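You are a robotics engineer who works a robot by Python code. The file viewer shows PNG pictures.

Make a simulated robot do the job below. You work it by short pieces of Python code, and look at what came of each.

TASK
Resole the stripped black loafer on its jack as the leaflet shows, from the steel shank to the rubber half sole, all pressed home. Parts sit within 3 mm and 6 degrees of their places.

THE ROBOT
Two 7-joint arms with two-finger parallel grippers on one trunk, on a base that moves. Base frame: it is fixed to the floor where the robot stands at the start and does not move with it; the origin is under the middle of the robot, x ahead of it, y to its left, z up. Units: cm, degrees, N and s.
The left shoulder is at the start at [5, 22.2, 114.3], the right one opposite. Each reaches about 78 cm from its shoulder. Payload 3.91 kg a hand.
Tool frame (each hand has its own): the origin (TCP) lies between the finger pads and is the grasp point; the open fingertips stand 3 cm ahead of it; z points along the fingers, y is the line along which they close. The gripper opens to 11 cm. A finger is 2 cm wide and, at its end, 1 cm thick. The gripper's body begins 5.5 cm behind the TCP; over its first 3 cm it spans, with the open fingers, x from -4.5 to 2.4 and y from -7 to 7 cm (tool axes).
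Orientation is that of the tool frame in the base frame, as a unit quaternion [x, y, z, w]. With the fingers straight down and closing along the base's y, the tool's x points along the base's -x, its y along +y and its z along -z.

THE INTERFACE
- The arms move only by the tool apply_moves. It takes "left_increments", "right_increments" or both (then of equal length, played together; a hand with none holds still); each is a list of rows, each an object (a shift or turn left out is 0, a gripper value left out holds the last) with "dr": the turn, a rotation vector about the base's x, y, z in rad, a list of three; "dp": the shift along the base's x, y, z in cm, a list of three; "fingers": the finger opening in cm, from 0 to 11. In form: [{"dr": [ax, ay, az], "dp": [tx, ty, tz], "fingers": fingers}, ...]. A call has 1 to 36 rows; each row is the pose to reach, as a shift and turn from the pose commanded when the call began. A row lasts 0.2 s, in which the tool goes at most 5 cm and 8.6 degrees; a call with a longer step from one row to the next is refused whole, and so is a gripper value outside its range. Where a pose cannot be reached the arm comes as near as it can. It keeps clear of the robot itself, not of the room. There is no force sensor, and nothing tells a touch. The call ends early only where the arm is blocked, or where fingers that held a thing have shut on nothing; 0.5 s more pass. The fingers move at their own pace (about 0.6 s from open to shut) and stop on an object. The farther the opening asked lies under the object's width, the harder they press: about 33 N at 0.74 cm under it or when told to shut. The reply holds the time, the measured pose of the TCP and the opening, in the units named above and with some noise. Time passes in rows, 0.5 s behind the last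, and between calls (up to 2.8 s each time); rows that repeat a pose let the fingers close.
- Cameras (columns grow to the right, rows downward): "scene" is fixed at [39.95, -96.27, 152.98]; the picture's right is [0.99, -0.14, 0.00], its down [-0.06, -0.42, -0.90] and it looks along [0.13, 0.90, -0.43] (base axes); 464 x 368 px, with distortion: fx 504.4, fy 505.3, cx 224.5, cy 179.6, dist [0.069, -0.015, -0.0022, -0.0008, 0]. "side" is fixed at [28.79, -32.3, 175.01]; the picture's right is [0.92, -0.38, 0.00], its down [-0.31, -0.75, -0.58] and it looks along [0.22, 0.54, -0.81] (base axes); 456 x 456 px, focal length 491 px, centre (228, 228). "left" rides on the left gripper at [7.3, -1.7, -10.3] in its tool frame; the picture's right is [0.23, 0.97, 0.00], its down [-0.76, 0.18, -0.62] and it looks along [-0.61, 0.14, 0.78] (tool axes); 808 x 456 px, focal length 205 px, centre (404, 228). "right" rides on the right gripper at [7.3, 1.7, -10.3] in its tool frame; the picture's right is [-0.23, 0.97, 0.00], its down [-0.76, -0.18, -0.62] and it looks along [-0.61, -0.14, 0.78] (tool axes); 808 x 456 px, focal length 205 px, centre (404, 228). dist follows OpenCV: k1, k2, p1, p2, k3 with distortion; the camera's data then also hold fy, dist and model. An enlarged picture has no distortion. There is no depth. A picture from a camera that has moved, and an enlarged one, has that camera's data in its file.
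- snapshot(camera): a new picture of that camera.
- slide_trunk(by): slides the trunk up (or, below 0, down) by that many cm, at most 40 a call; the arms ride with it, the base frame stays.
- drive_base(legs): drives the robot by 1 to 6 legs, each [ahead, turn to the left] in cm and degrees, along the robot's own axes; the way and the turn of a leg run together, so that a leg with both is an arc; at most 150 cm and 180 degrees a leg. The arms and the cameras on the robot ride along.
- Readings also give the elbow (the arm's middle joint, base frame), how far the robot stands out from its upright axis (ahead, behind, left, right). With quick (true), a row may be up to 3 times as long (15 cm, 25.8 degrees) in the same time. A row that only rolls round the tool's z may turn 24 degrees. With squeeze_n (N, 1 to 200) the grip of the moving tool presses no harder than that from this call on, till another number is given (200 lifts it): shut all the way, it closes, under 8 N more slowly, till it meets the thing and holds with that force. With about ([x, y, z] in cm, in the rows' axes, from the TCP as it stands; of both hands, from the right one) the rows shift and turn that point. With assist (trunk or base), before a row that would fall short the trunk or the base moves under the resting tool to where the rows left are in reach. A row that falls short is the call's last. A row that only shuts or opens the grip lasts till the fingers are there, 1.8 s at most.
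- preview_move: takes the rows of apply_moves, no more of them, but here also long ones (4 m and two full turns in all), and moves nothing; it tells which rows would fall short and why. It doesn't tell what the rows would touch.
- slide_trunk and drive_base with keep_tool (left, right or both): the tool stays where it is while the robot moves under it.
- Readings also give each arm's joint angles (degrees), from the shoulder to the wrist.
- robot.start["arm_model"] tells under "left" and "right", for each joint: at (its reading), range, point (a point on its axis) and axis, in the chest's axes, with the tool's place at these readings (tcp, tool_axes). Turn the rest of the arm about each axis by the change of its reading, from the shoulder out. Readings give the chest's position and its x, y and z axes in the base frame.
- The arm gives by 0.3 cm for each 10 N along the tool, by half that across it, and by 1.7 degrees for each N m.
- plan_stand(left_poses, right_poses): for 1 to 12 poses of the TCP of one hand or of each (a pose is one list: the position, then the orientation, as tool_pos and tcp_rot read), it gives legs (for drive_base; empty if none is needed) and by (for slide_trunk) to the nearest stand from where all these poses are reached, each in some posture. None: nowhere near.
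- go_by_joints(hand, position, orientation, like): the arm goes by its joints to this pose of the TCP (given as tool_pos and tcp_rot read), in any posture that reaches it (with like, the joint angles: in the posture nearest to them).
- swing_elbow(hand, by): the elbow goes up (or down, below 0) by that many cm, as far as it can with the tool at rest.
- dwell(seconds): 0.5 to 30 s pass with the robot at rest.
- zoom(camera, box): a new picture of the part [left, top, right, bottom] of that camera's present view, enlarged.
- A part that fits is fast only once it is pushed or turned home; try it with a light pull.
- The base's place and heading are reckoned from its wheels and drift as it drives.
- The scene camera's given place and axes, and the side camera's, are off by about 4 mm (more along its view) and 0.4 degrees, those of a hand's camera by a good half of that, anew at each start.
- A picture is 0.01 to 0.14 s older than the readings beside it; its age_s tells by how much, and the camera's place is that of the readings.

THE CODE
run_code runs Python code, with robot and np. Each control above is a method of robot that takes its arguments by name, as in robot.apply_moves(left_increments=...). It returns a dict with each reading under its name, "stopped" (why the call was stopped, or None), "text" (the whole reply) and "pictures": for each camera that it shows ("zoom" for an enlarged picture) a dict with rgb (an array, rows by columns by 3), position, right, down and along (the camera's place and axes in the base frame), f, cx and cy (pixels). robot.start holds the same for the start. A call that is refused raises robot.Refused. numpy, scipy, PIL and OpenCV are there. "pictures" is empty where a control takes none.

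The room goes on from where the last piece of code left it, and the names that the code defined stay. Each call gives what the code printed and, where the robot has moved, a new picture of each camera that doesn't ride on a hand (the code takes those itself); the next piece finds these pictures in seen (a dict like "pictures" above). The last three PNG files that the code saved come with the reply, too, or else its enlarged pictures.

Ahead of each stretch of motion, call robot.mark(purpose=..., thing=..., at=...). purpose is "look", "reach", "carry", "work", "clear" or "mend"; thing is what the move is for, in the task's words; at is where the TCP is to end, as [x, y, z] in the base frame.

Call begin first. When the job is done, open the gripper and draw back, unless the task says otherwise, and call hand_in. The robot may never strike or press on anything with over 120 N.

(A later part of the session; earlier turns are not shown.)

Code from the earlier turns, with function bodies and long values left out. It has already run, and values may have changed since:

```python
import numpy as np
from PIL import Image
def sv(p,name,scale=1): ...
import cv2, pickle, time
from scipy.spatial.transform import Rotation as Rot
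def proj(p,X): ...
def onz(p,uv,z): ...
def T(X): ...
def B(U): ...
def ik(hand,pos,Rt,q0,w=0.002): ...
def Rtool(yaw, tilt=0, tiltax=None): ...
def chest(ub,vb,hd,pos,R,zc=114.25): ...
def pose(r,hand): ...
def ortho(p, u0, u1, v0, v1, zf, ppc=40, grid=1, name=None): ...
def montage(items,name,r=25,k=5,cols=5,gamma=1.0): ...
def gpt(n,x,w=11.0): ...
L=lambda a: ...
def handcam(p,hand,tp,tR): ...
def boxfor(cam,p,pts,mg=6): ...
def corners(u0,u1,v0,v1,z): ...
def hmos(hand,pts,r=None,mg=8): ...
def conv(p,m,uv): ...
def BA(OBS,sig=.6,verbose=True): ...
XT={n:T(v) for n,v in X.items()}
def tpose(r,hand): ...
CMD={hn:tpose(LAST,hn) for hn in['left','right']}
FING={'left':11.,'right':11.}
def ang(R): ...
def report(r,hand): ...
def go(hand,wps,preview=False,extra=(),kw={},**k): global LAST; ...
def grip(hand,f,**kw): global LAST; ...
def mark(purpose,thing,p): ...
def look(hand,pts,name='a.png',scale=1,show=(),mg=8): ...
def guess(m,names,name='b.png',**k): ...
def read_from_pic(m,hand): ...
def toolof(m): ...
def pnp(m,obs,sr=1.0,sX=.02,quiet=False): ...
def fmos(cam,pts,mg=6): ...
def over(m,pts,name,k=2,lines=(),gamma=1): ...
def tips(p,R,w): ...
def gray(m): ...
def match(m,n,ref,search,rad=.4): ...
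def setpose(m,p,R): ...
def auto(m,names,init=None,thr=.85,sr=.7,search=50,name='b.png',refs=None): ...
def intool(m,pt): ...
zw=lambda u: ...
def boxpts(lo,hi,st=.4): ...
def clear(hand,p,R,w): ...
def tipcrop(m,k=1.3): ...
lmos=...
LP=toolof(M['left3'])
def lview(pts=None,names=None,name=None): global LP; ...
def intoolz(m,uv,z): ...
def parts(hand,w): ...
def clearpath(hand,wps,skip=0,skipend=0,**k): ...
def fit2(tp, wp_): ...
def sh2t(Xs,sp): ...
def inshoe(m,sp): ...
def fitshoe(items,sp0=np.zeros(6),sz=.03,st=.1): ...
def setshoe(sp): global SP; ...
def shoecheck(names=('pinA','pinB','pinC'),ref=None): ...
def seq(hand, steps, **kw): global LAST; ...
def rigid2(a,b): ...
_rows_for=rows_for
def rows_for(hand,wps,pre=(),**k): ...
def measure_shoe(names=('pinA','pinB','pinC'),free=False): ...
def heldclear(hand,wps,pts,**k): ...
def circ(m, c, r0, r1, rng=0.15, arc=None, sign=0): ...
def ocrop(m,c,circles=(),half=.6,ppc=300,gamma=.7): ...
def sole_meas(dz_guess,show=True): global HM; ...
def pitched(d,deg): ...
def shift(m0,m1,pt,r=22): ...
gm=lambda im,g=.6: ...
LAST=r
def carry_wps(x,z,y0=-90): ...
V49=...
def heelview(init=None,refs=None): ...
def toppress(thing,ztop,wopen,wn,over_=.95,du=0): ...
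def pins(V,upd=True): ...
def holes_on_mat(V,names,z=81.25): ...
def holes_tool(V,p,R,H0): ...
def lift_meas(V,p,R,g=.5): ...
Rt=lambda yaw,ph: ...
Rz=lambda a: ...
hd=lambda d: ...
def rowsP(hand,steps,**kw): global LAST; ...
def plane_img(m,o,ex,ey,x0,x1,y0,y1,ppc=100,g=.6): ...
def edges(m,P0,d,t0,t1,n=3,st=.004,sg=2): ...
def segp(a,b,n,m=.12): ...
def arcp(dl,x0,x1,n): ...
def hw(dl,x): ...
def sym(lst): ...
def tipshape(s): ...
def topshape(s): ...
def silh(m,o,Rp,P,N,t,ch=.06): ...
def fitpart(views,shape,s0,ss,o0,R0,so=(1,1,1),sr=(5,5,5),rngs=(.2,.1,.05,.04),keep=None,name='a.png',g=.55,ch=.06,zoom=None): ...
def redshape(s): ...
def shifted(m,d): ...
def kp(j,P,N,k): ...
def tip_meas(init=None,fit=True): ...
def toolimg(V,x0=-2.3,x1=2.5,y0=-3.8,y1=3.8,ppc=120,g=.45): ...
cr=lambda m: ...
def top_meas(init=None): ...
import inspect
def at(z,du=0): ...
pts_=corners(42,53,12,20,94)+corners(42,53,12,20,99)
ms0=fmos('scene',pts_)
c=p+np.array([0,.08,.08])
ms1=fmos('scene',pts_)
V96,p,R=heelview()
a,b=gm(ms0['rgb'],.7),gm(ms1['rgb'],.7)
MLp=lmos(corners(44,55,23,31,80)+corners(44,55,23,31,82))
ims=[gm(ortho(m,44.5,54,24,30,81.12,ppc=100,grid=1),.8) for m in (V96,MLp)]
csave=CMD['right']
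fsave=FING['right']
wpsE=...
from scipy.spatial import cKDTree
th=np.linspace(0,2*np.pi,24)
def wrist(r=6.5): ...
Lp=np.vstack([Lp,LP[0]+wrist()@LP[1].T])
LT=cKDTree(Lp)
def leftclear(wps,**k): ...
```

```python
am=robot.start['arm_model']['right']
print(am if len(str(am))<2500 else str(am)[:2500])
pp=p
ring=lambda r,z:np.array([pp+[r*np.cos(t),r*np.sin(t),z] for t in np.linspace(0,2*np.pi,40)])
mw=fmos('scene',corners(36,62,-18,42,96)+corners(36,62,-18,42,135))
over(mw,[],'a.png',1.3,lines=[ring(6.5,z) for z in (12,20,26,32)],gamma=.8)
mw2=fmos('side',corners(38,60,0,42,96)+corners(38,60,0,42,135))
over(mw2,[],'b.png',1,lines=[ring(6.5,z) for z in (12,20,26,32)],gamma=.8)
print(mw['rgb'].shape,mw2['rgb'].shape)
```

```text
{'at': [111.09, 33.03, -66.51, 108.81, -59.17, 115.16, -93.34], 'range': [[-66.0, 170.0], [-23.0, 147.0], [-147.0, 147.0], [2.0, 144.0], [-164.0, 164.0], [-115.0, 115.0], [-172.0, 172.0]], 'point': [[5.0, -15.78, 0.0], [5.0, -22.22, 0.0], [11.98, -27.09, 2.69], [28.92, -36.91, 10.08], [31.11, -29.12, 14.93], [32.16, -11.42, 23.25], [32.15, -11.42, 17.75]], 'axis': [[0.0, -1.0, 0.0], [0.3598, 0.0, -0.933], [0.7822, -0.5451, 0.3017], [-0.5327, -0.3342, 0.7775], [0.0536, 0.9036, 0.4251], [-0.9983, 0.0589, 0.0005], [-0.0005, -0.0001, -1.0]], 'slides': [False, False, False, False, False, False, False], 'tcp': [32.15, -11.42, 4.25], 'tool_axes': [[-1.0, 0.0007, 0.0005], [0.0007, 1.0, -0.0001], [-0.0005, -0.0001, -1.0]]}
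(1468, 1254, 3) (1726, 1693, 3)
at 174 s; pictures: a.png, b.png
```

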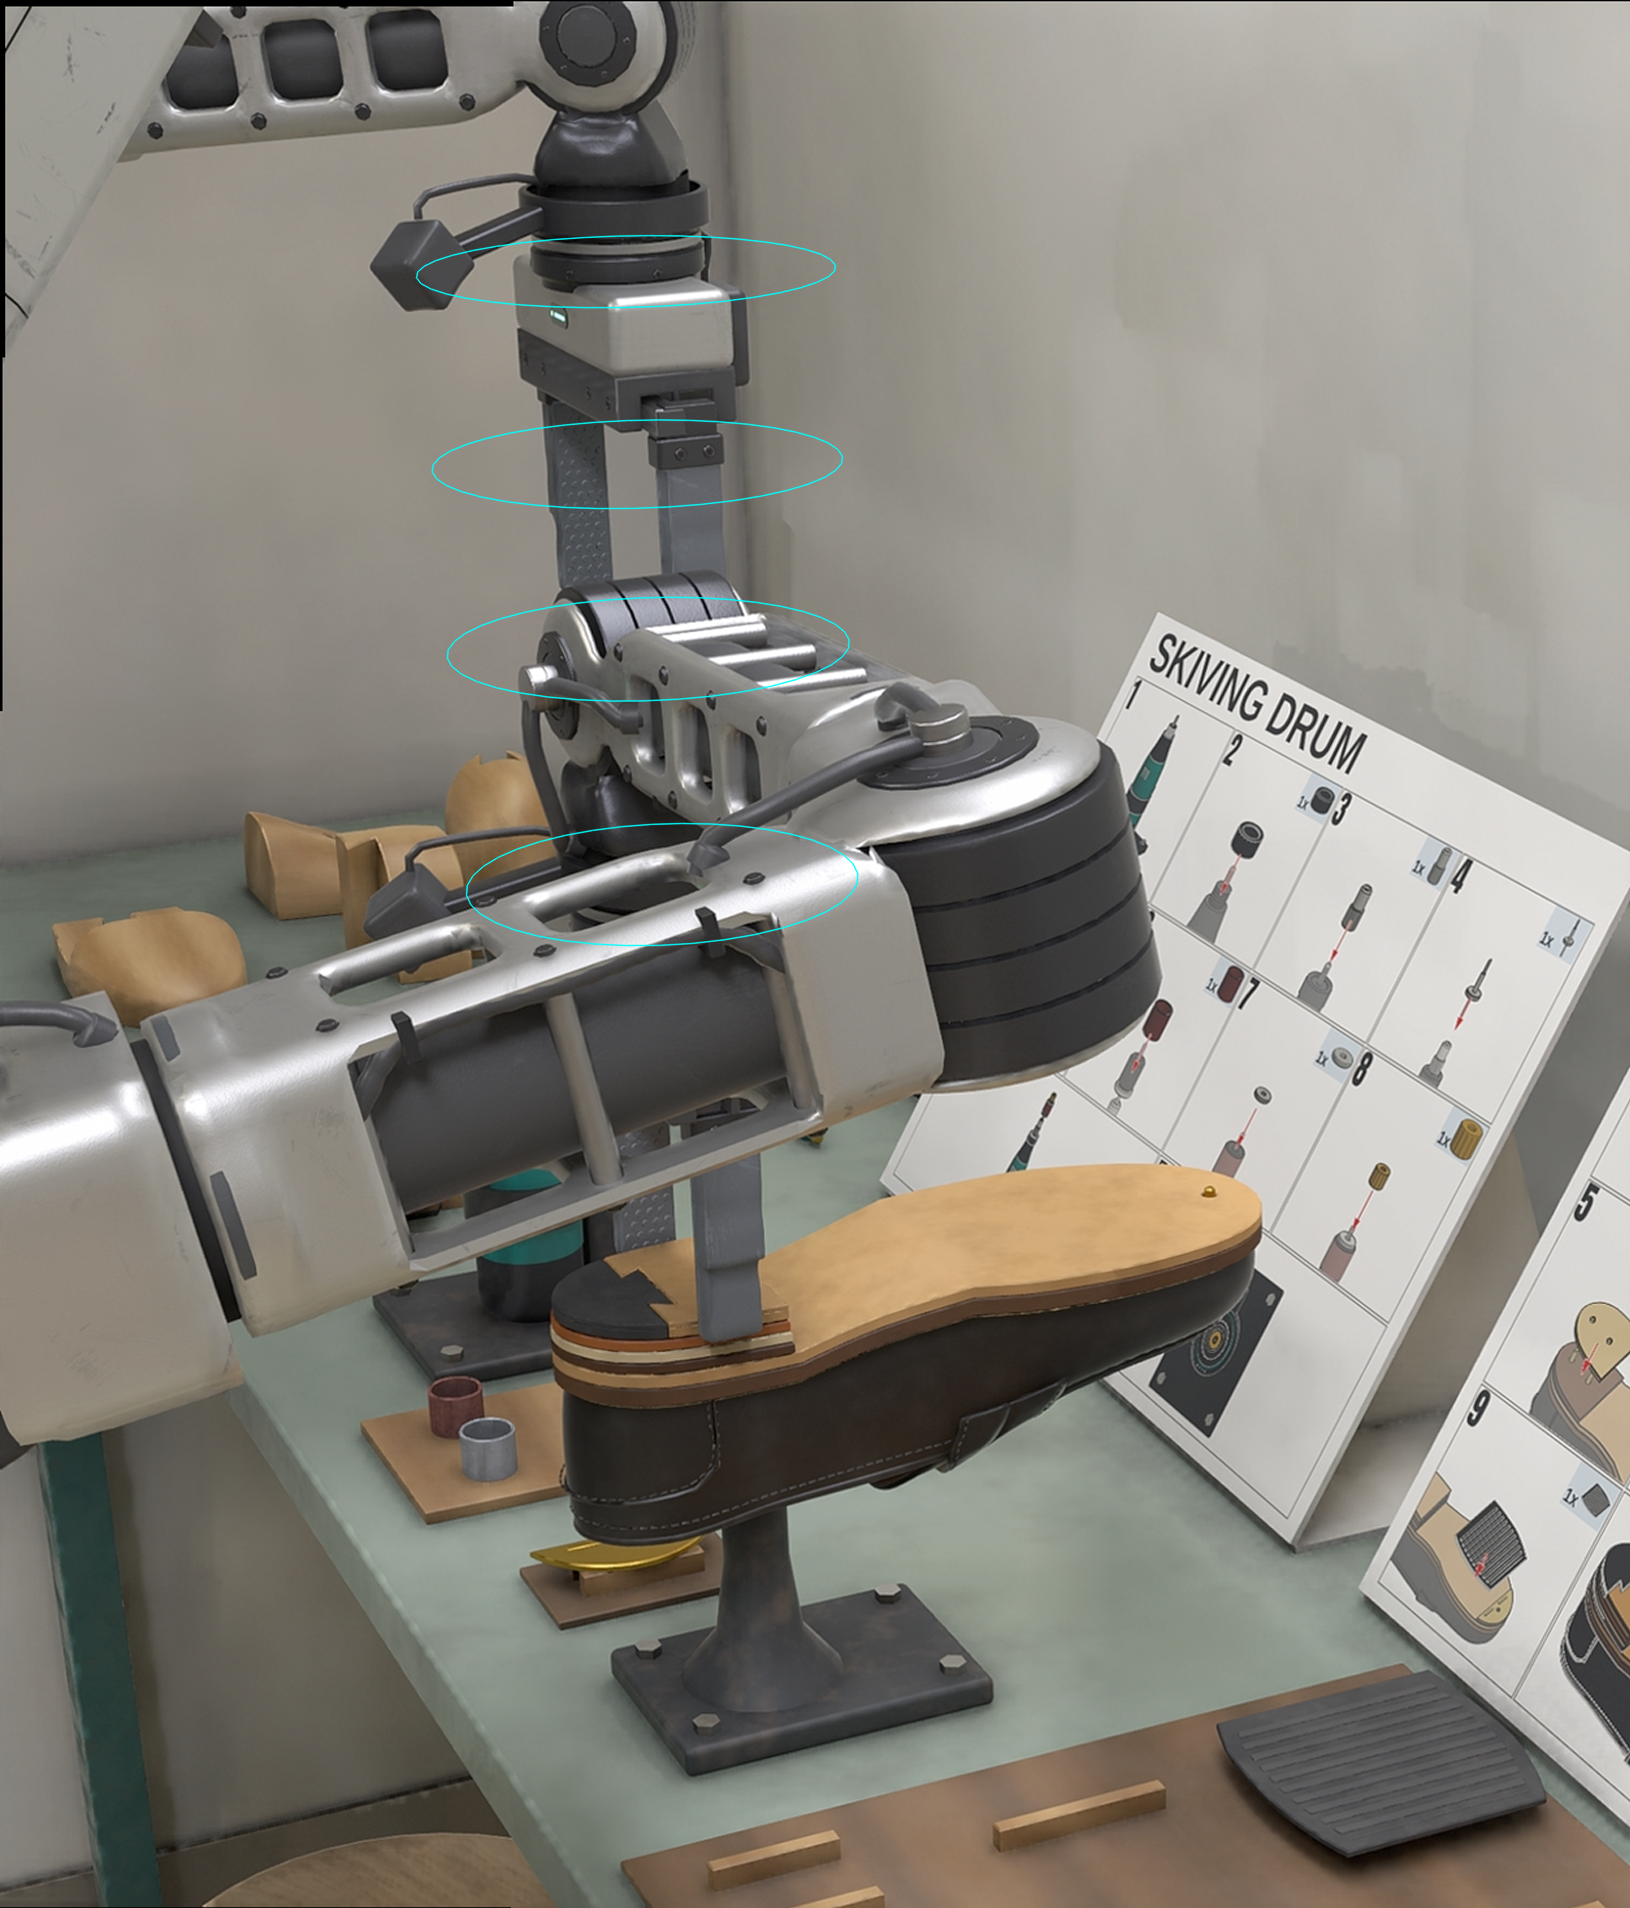

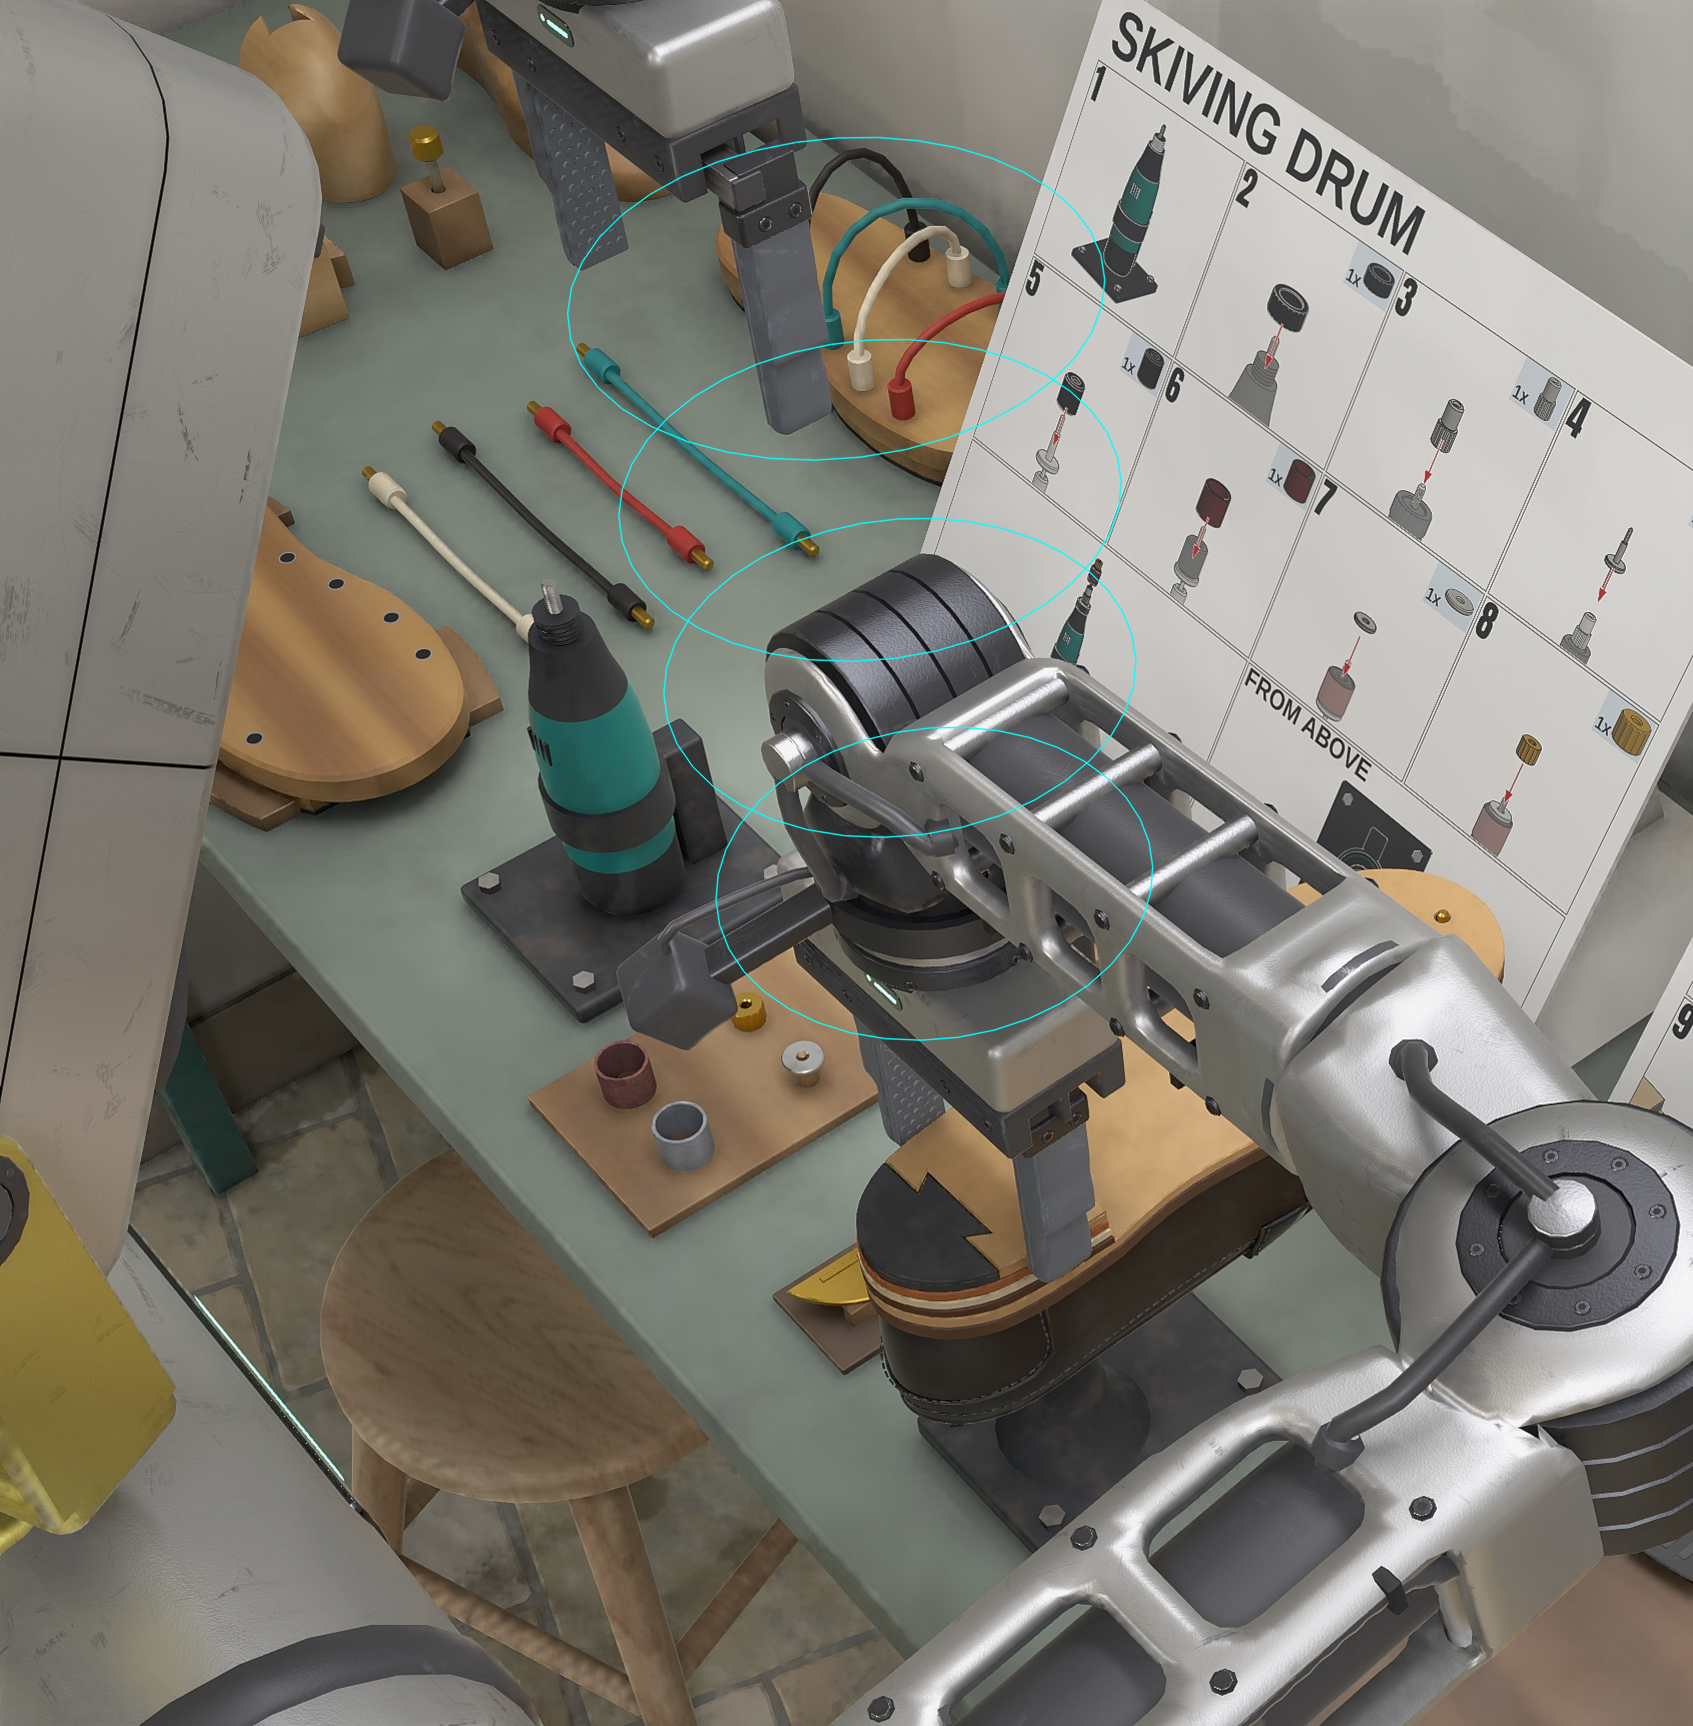

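```python
c=CMD['right'][0].copy()
mark('clear','tan top piece',c+[0,0,1.5])
seq('right',[(c-[0,0,.15],None),(c-[0,0,.3],None),(c-[0,0,.3],7.8)])
CMD['right']=(np.array([48.335,16.24,99.33]),CMD['right'][1])
wpsE=[(np.array([48.4,17.2,102.0]),Rtool(-8),8.2),(np.array([48.8,23,101.3]),Rtool(-62),8.8),(np.array([49.15,27,94.5]),Rtool(-88),8.8),(np.array([49.23,28.3,87.5]),Rtool(-90),8.8)]
clearpath('right',wpsE,pre=(.5,1.1))
mark('reach','brass toe plate',np.array([49.23,28.4,83.83]))
go('right',wpsE,pre=(.5,1.1),kw=dict(squeeze_n=200))
print(T(np.array(LAST['right_elbow'])))
V97=look('right',corners(44,55,23,31,80)+corners(44,58,11,21,81)+corners(42,56,-8,10,80),name='a.png')
```

```text
t 174.5 read [48.08 16.32 99.7 ] [ 1.7   0.02 -0.11] cmd [48.33 16.22 99.35] [ 1.56 -0.09 -0.01] w 7.81 q [101.   6. -93.  97. -80.  87. -90.] elbow [ 47. -13. 119.] chest 114.32  
{'body': 5.07, 'blk': 3.25, 'cam': 13.43, 'carr': 6.0, 'wrist': 6.96} fingers [0.2 0.7 0.9 1.6 2.1 2.  2.  1.9 1.8 1.7 1.6 1.9 3.3 5.  5.9 6.5 6.9 7. ]
t 178.6 read [48.95 28.39 87.84] [-89.79   0.13   0.19] cmd [49.23 28.3  87.5 ] [-90.   0.  -0.] w 8.79 q [  92.  -20. -108.   66.  -80.   73.   -5.] elbow [ 45.   1. 115.] chest 114.35  
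[ 44.86222305   0.64671742 114.72      ]
(1414, 1060, 3)
at 179 s; pictures: scene, side, a.png
```

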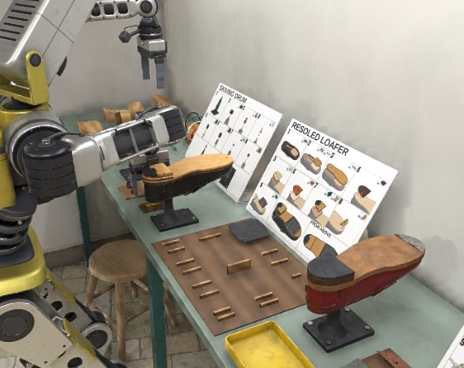

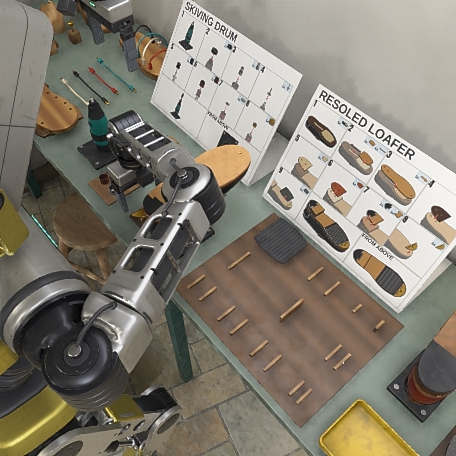

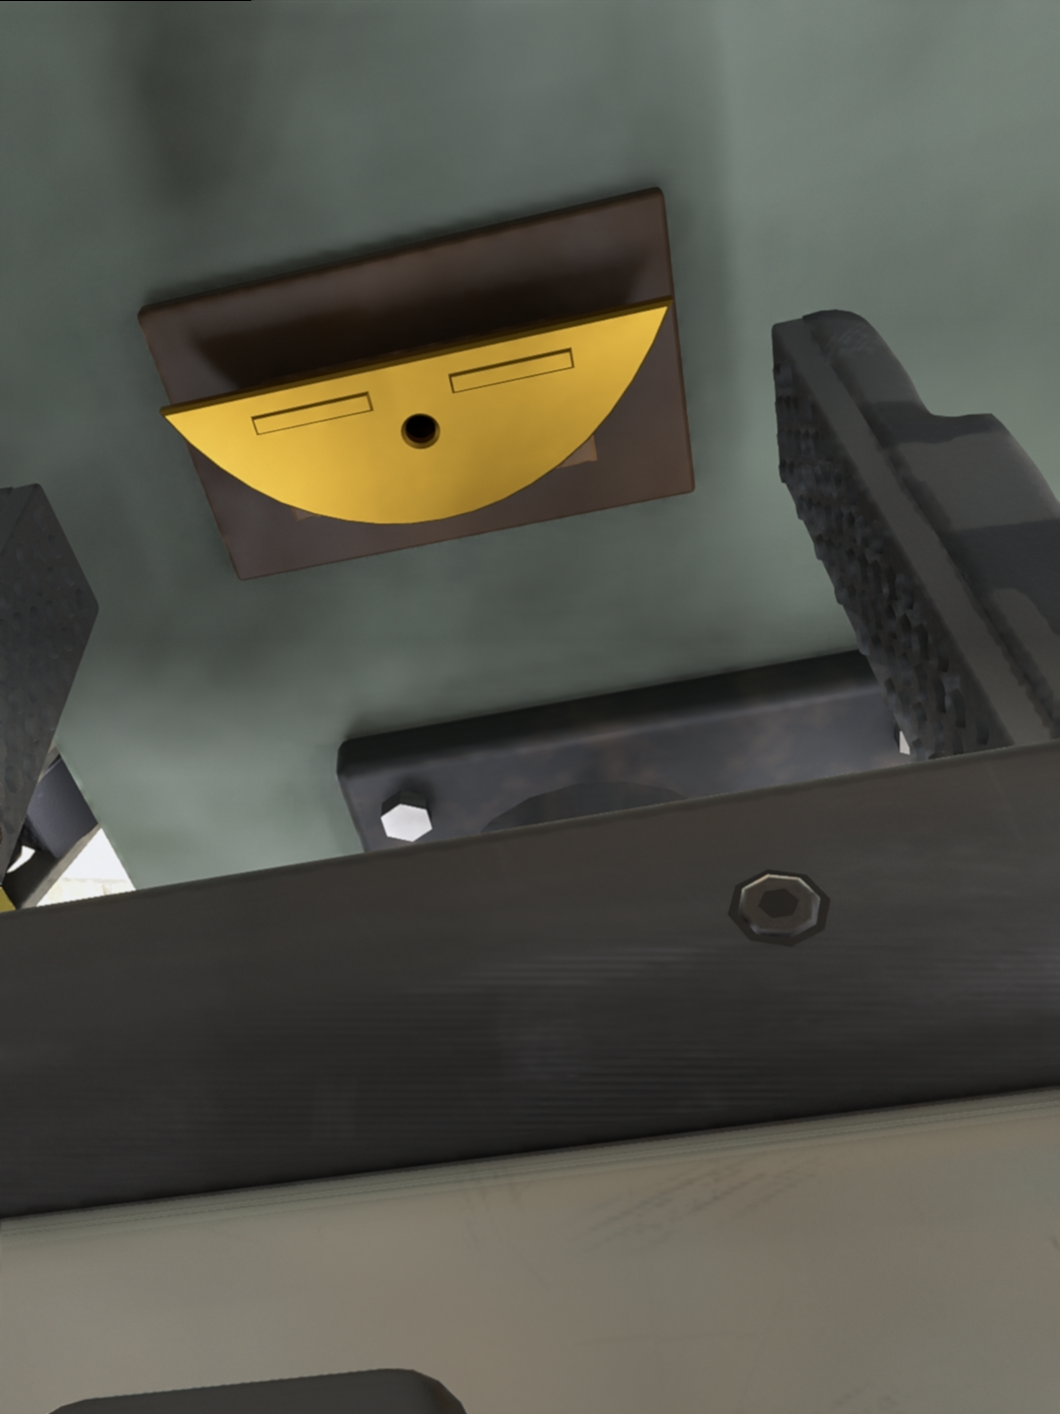

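```python
nmE=['eH','eN','eF','er1','er2','pm1','pm2','pm3','pm4','bolt']
out=auto(V97,nmE,refs=[V49],search=30,sr=.15,name='b.png',thr=.7,init=(CMD['right'][0],read_from_pic(V97,'right')[1]))
p,R=out
Image.fromarray(gm(ortho(V97,44.5,54,24,30,81.1,ppc=160,grid=1),.7)).save('a.png')
ms=fmos('scene',corners(44,54,24,30,79)+corners(44,54,24,30,85));sv(dict(rgb=gm(ms['rgb'],.7)),'c.png',4)
```

```text
{'eH': [0.0, 0.2], 'eN': [3.1, 3.4], 'eF': [2.4, -1.0], 'pm1': [-0.4, -0.0], 'pm3': [-1.3, 0.8], 'pm4': [-1.4, -5.1]}
PnP [49.251 28.32  87.389] [-89.92  -0.12   0.2 ] tip [49.257 28.33  84.389] | read [48.82 28.44 87.94] [-89.68   0.07   0.2 ] | diff [ 0.43 -0.12 -0.55] | vs cmd [ 0.02  0.02 -0.11]
at 179 s; pictures: b.png, a.png, c.png
```

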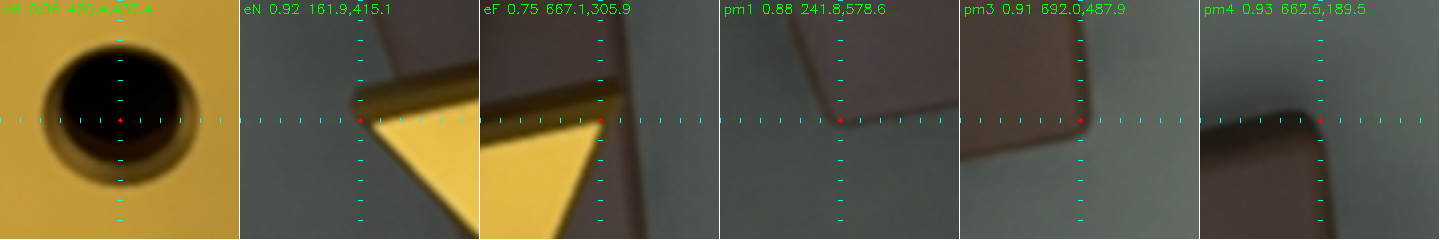

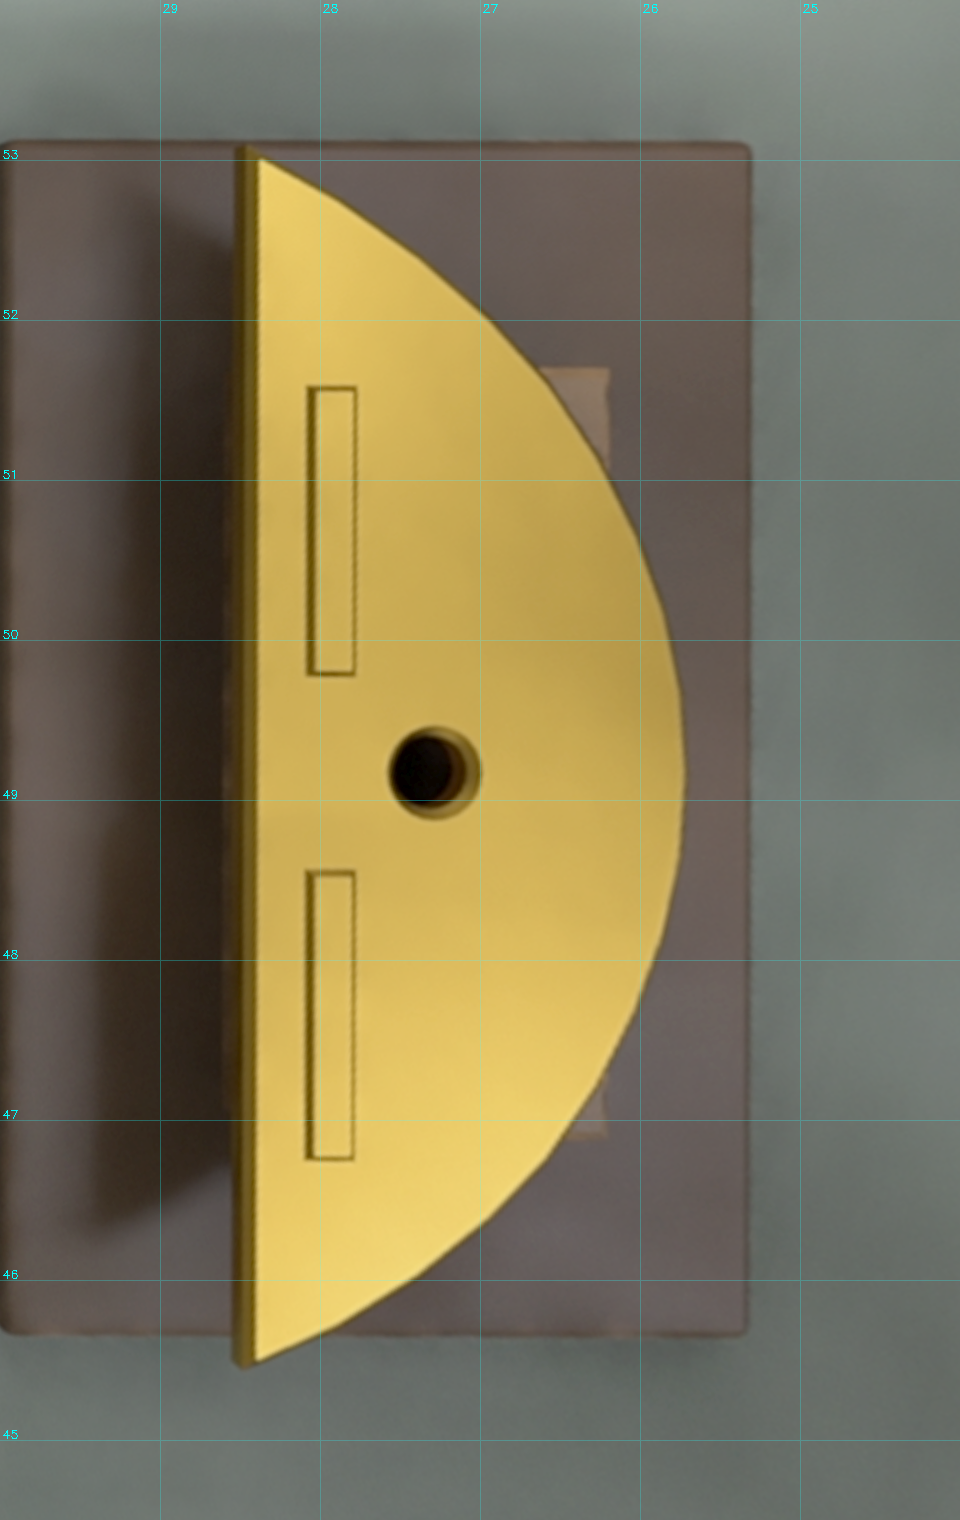

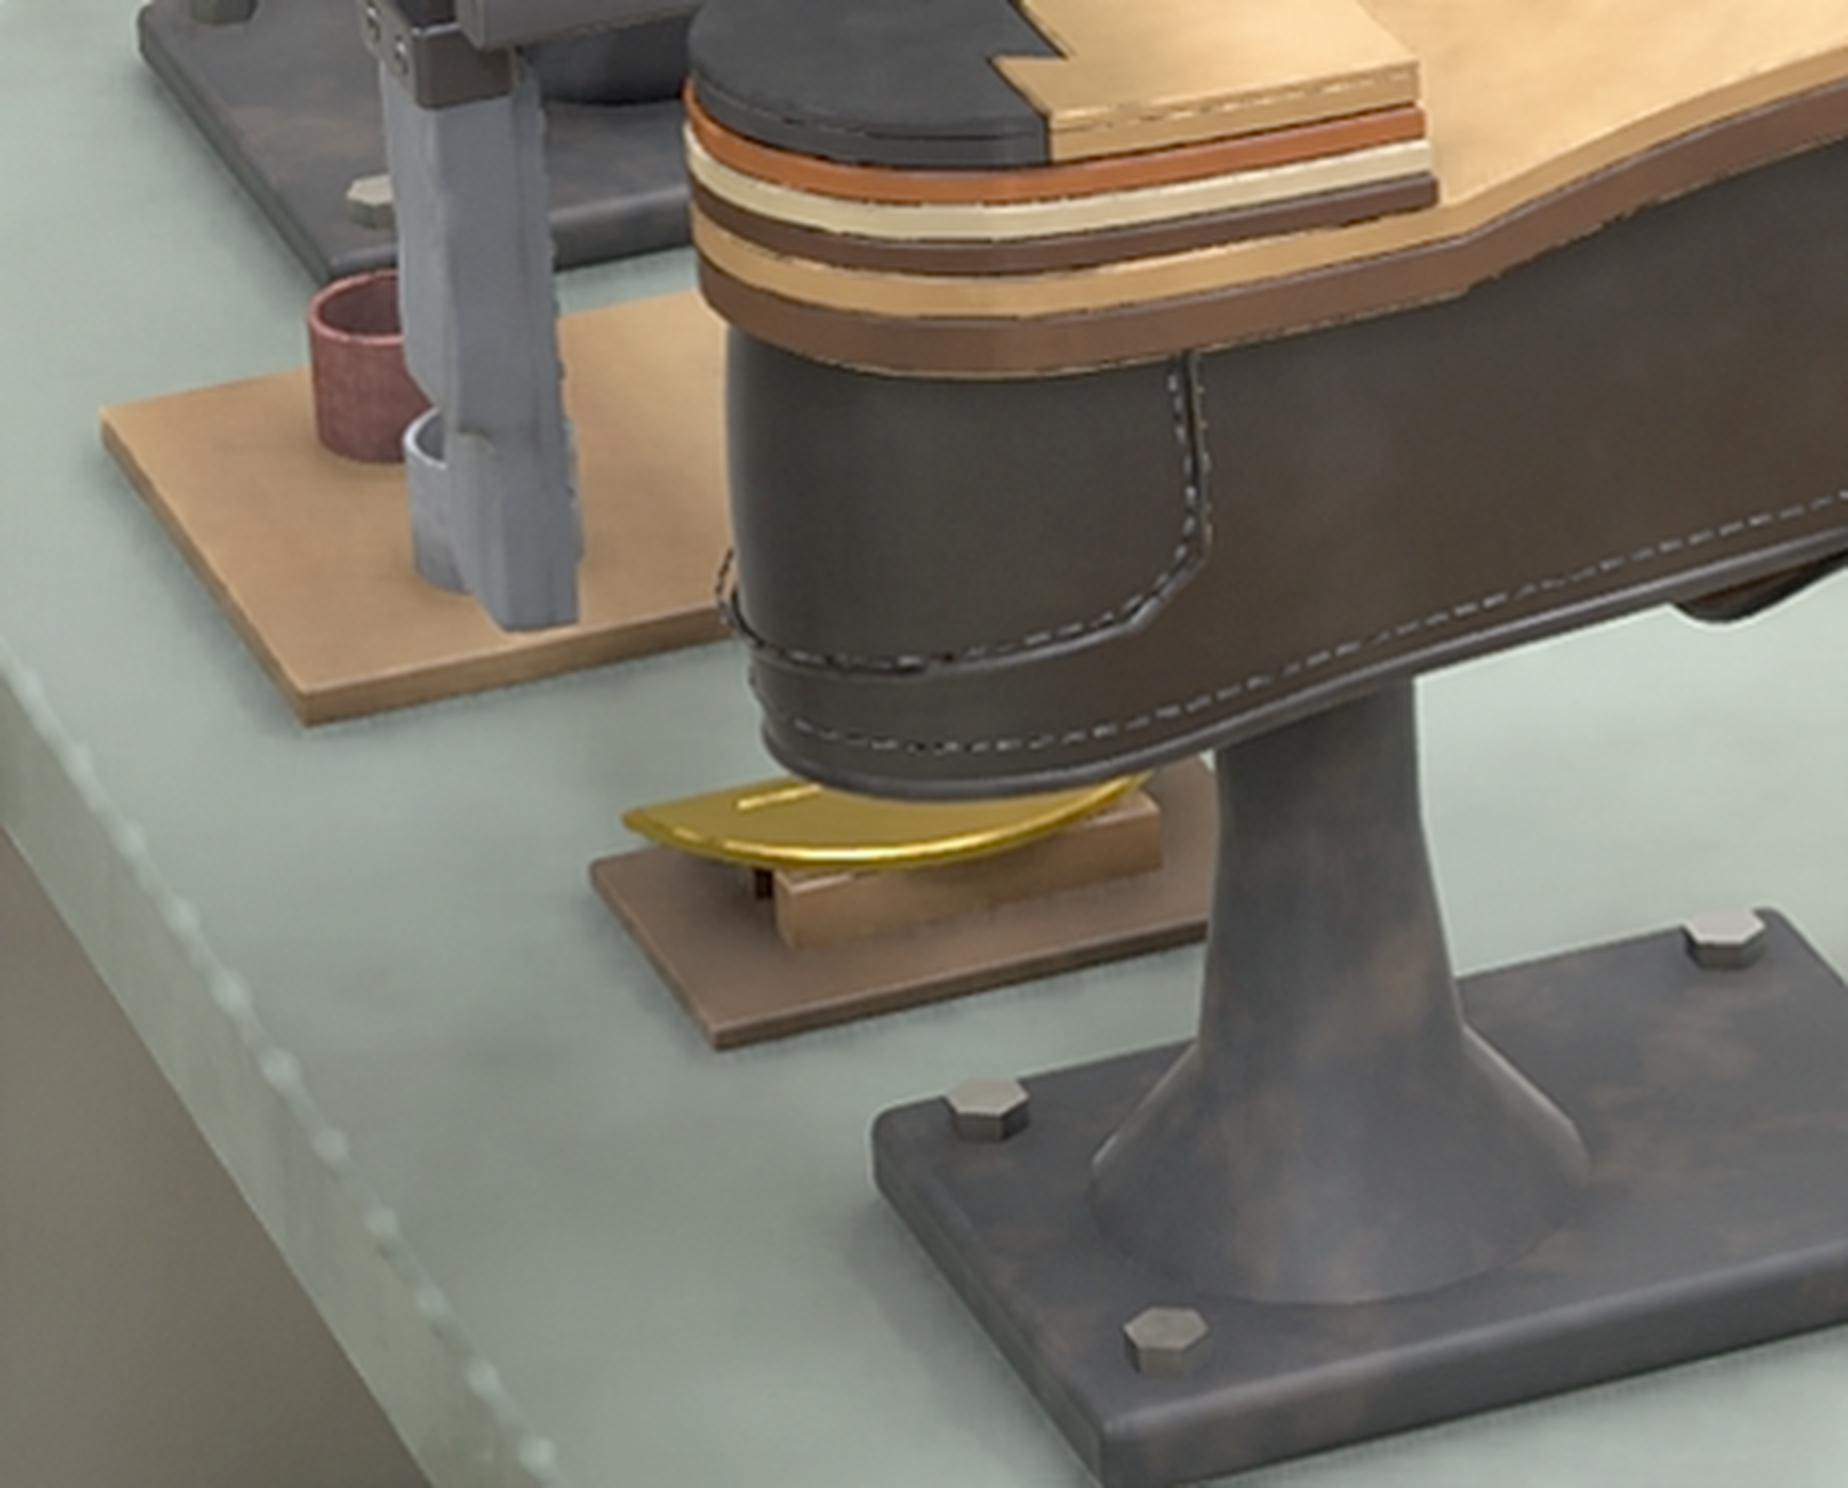

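```python
CMD['right']=(p,R)
# close-range landmarks from this view
for n,(u_,v_,z_) in dict(eR1=(46.755,27.93,81.1),eR2=(48.545,27.93,81.1),eR3=(49.785,27.93,81.1),eR4=(51.58,27.93,81.1),eH2=(49.17,27.29,81.1),eT=(49.17,25.72,81.1),pq1=(45.3,24.6,79.85),pq2=(45.3,29.54,79.85),pq3=(53.21,24.62,79.85),pq4=(53.26,29.58,79.85),eq2=(51.67,26.17,80.8)).items():
    XT[n]=np.array([u_,v_,z_]);V97['obs'][n]=proj(V97,B(XT[n]))
XT['bq']=T(onz(V97,np.array([406.,823.]),81.1));V97['obs']['bq']=np.array([406.,823.]);print(XT['bq'])
nmE2=['eR1','eR2','eR3','eR4','eH2','pq1','pq2','pq3','pq4','bq']
tg=np.array([49.26,28.36,83.93])
r=go('right',[(tg,Rtool(-90.1),None)],preview=True,v=2)
if 'every row' in r['text']:
    go('right',[(tg,Rtool(-90.1),None)],v=2)
    print(T(np.array(LAST['right_elbow'])))
    V98=look('right',corners(43,56,23,31,80)+corners(43,56,23,31,82),name='a.png')
    p,R=auto(V98,nmE2,refs=[V97],search=30,sr=.1,name=None,thr=.8)
    ms=fmos('scene',corners(43,54,24,30,79)+corners(43,54,24,30,84));over(ms,tips(p,R,8.8),'c.png',4,gamma=.7)
```

```text
[46.99745868 19.26548929 81.1       ]
4 every row is in reach
t 179.7 read [48.97 28.37 84.35] [-90.11   0.35  -0.11] cmd [49.26 28.36 83.93] [-90.1   0.   -0. ] w 8.79 q [  88.  -22. -111.   62.  -82.   71.   -6.] elbow [ 44.   1. 113.] chest 114.35  
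[ 44.26034303   1.2781764  112.65      ]
(882, 1282, 3)
{'eR1': [-0.1, 0.4], 'eR2': [0.0, 0.4], 'eR3': [0.1, 0.5], 'eR4': [-0.3, 0.6], 'eH2': [0.0, 0.1], 'pq1': [0.3, -0.4], 'pq3': [0.1, -0.4], 'pq4': [-0.2, -1.6]}
PnP [49.226 28.379 83.911] [-90.17  -0.    -0.03] tip [49.226 28.377 80.911] | read [48.84 28.45 84.44] [-89.95   0.2   -0.17] | diff [ 0.39 -0.07 -0.53] | vs cmd [-0.03  0.02 -0.02]
at 180 s; pictures: scene, side, a.png, c.png
```

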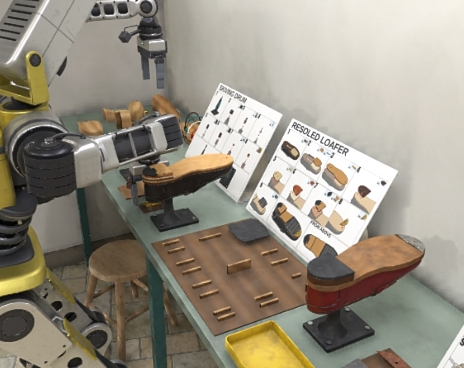

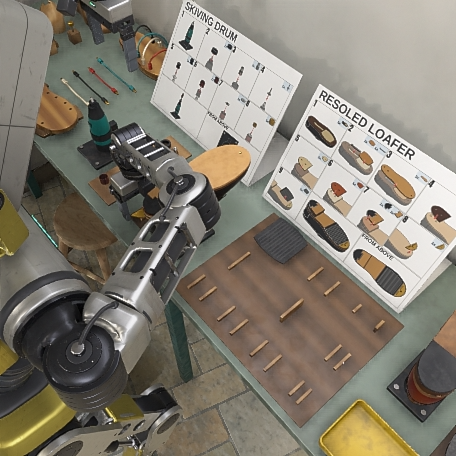

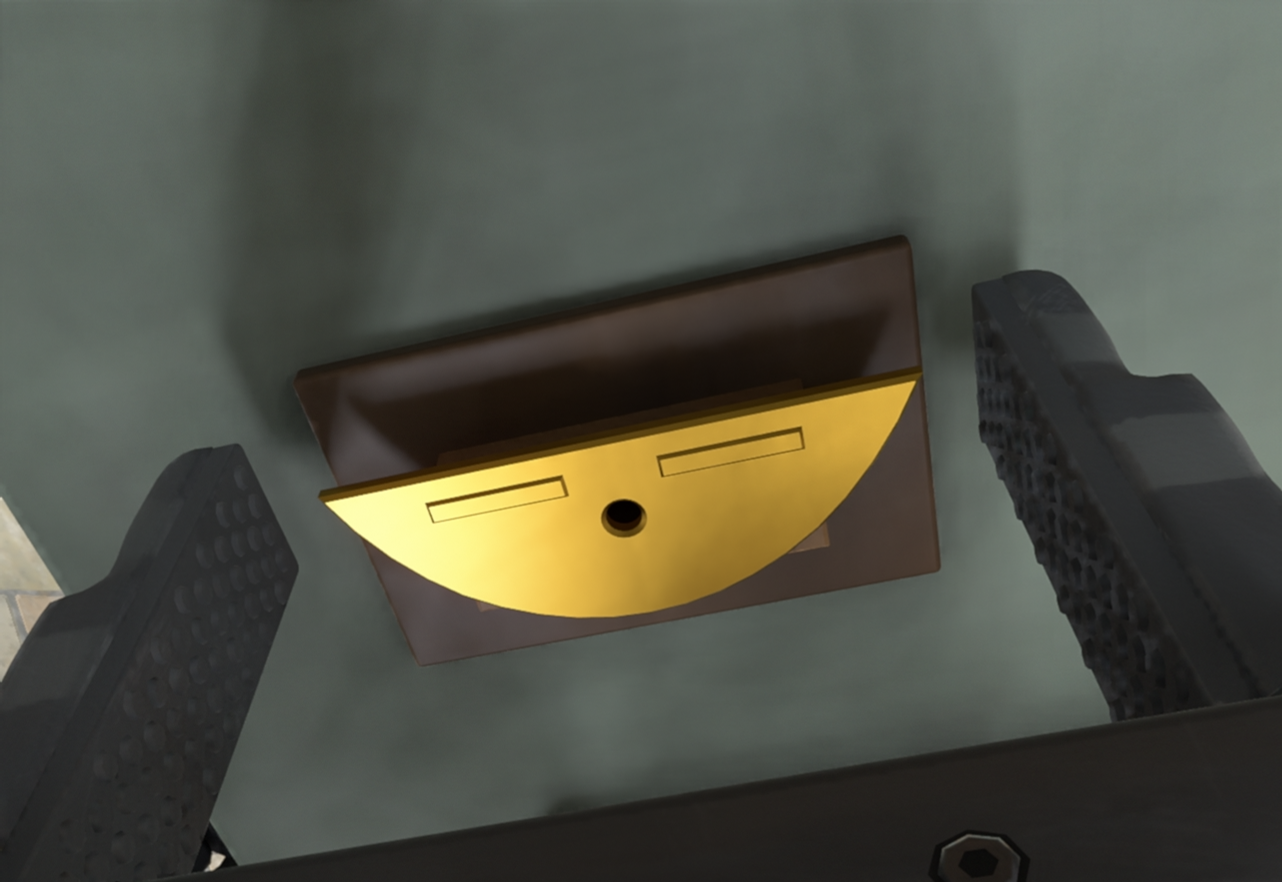

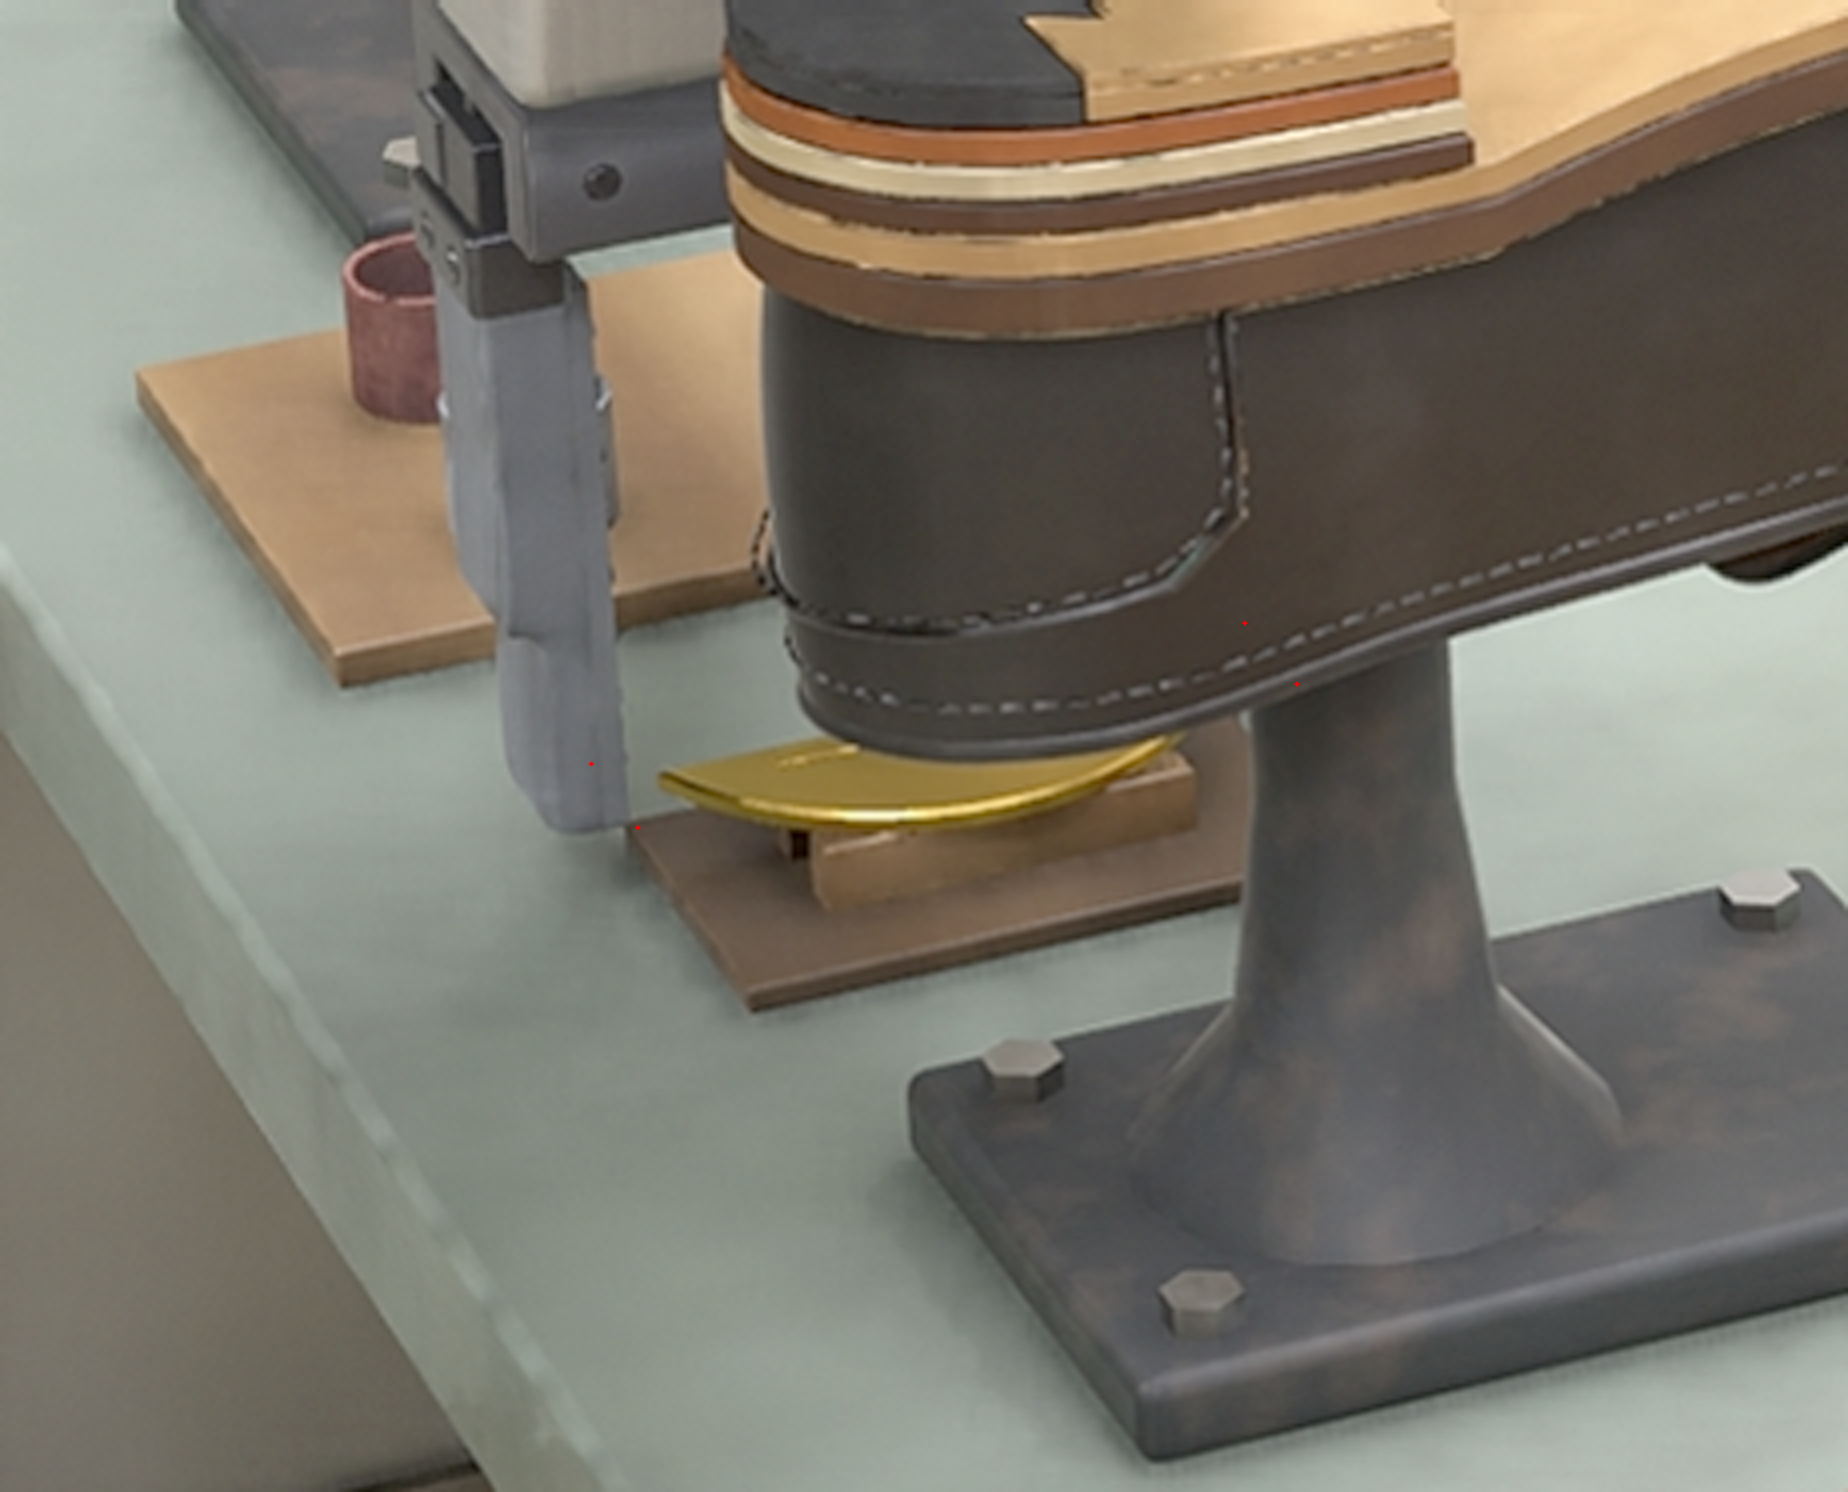

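```python
CMD['right']=(p,R)
c=p+np.array([.04,0,-.16])
seq('right',[(c,8.3),(c,0)],squeeze_n=12)
V99=look('right',corners(43,56,23,31,80)+corners(43,56,23,31,82),name=None)
p,R=auto(V99,['eR1','eR2','eR3','eR4','eH2','pq1','pq3'],refs=[V98],search=30,sr=.1,name=None,thr=.8)
sv(dict(rgb=gm(V99['rgb'],.6)),'a.png',1.3)
ms=fmos('scene',corners(43,54,24,30,79)+corners(43,54,24,30,84));over(ms,tips(p,R,LAST['right_width']),'c.png',4,gamma=.7)
```

```text
t 181.2 read [48.87 28.45 84.15] [-89.95   0.19  -0.13] cmd [49.27 28.38 83.75] [-90.17  -0.    -0.03] w 7.56 q [  87.  -22. -112.   62.  -82.   71.   -6.] elbow [ 44.   2. 112.] chest 114.35  
(884, 1295, 3)
{'eR1': [0.4, -0.6], 'eR2': [0.0, -0.2], 'eR3': [0.5, 0.2], 'eR4': [1.0, 0.4], 'eH2': [0.2, 0.0], 'pq1': [-2.2, 0.7], 'pq3': [-2.0, -0.5]}
PnP [49.248 28.402 83.712] [-90.08  -0.06  -0.03] tip [49.251 28.401 80.712] | read [48.88 28.41 84.28] [-89.95   0.19  -0.13] | diff [ 0.37 -0.01 -0.57] | vs cmd [-0.02  0.02 -0.04]
at 181 s; pictures: scene, side, a.png, c.png
```

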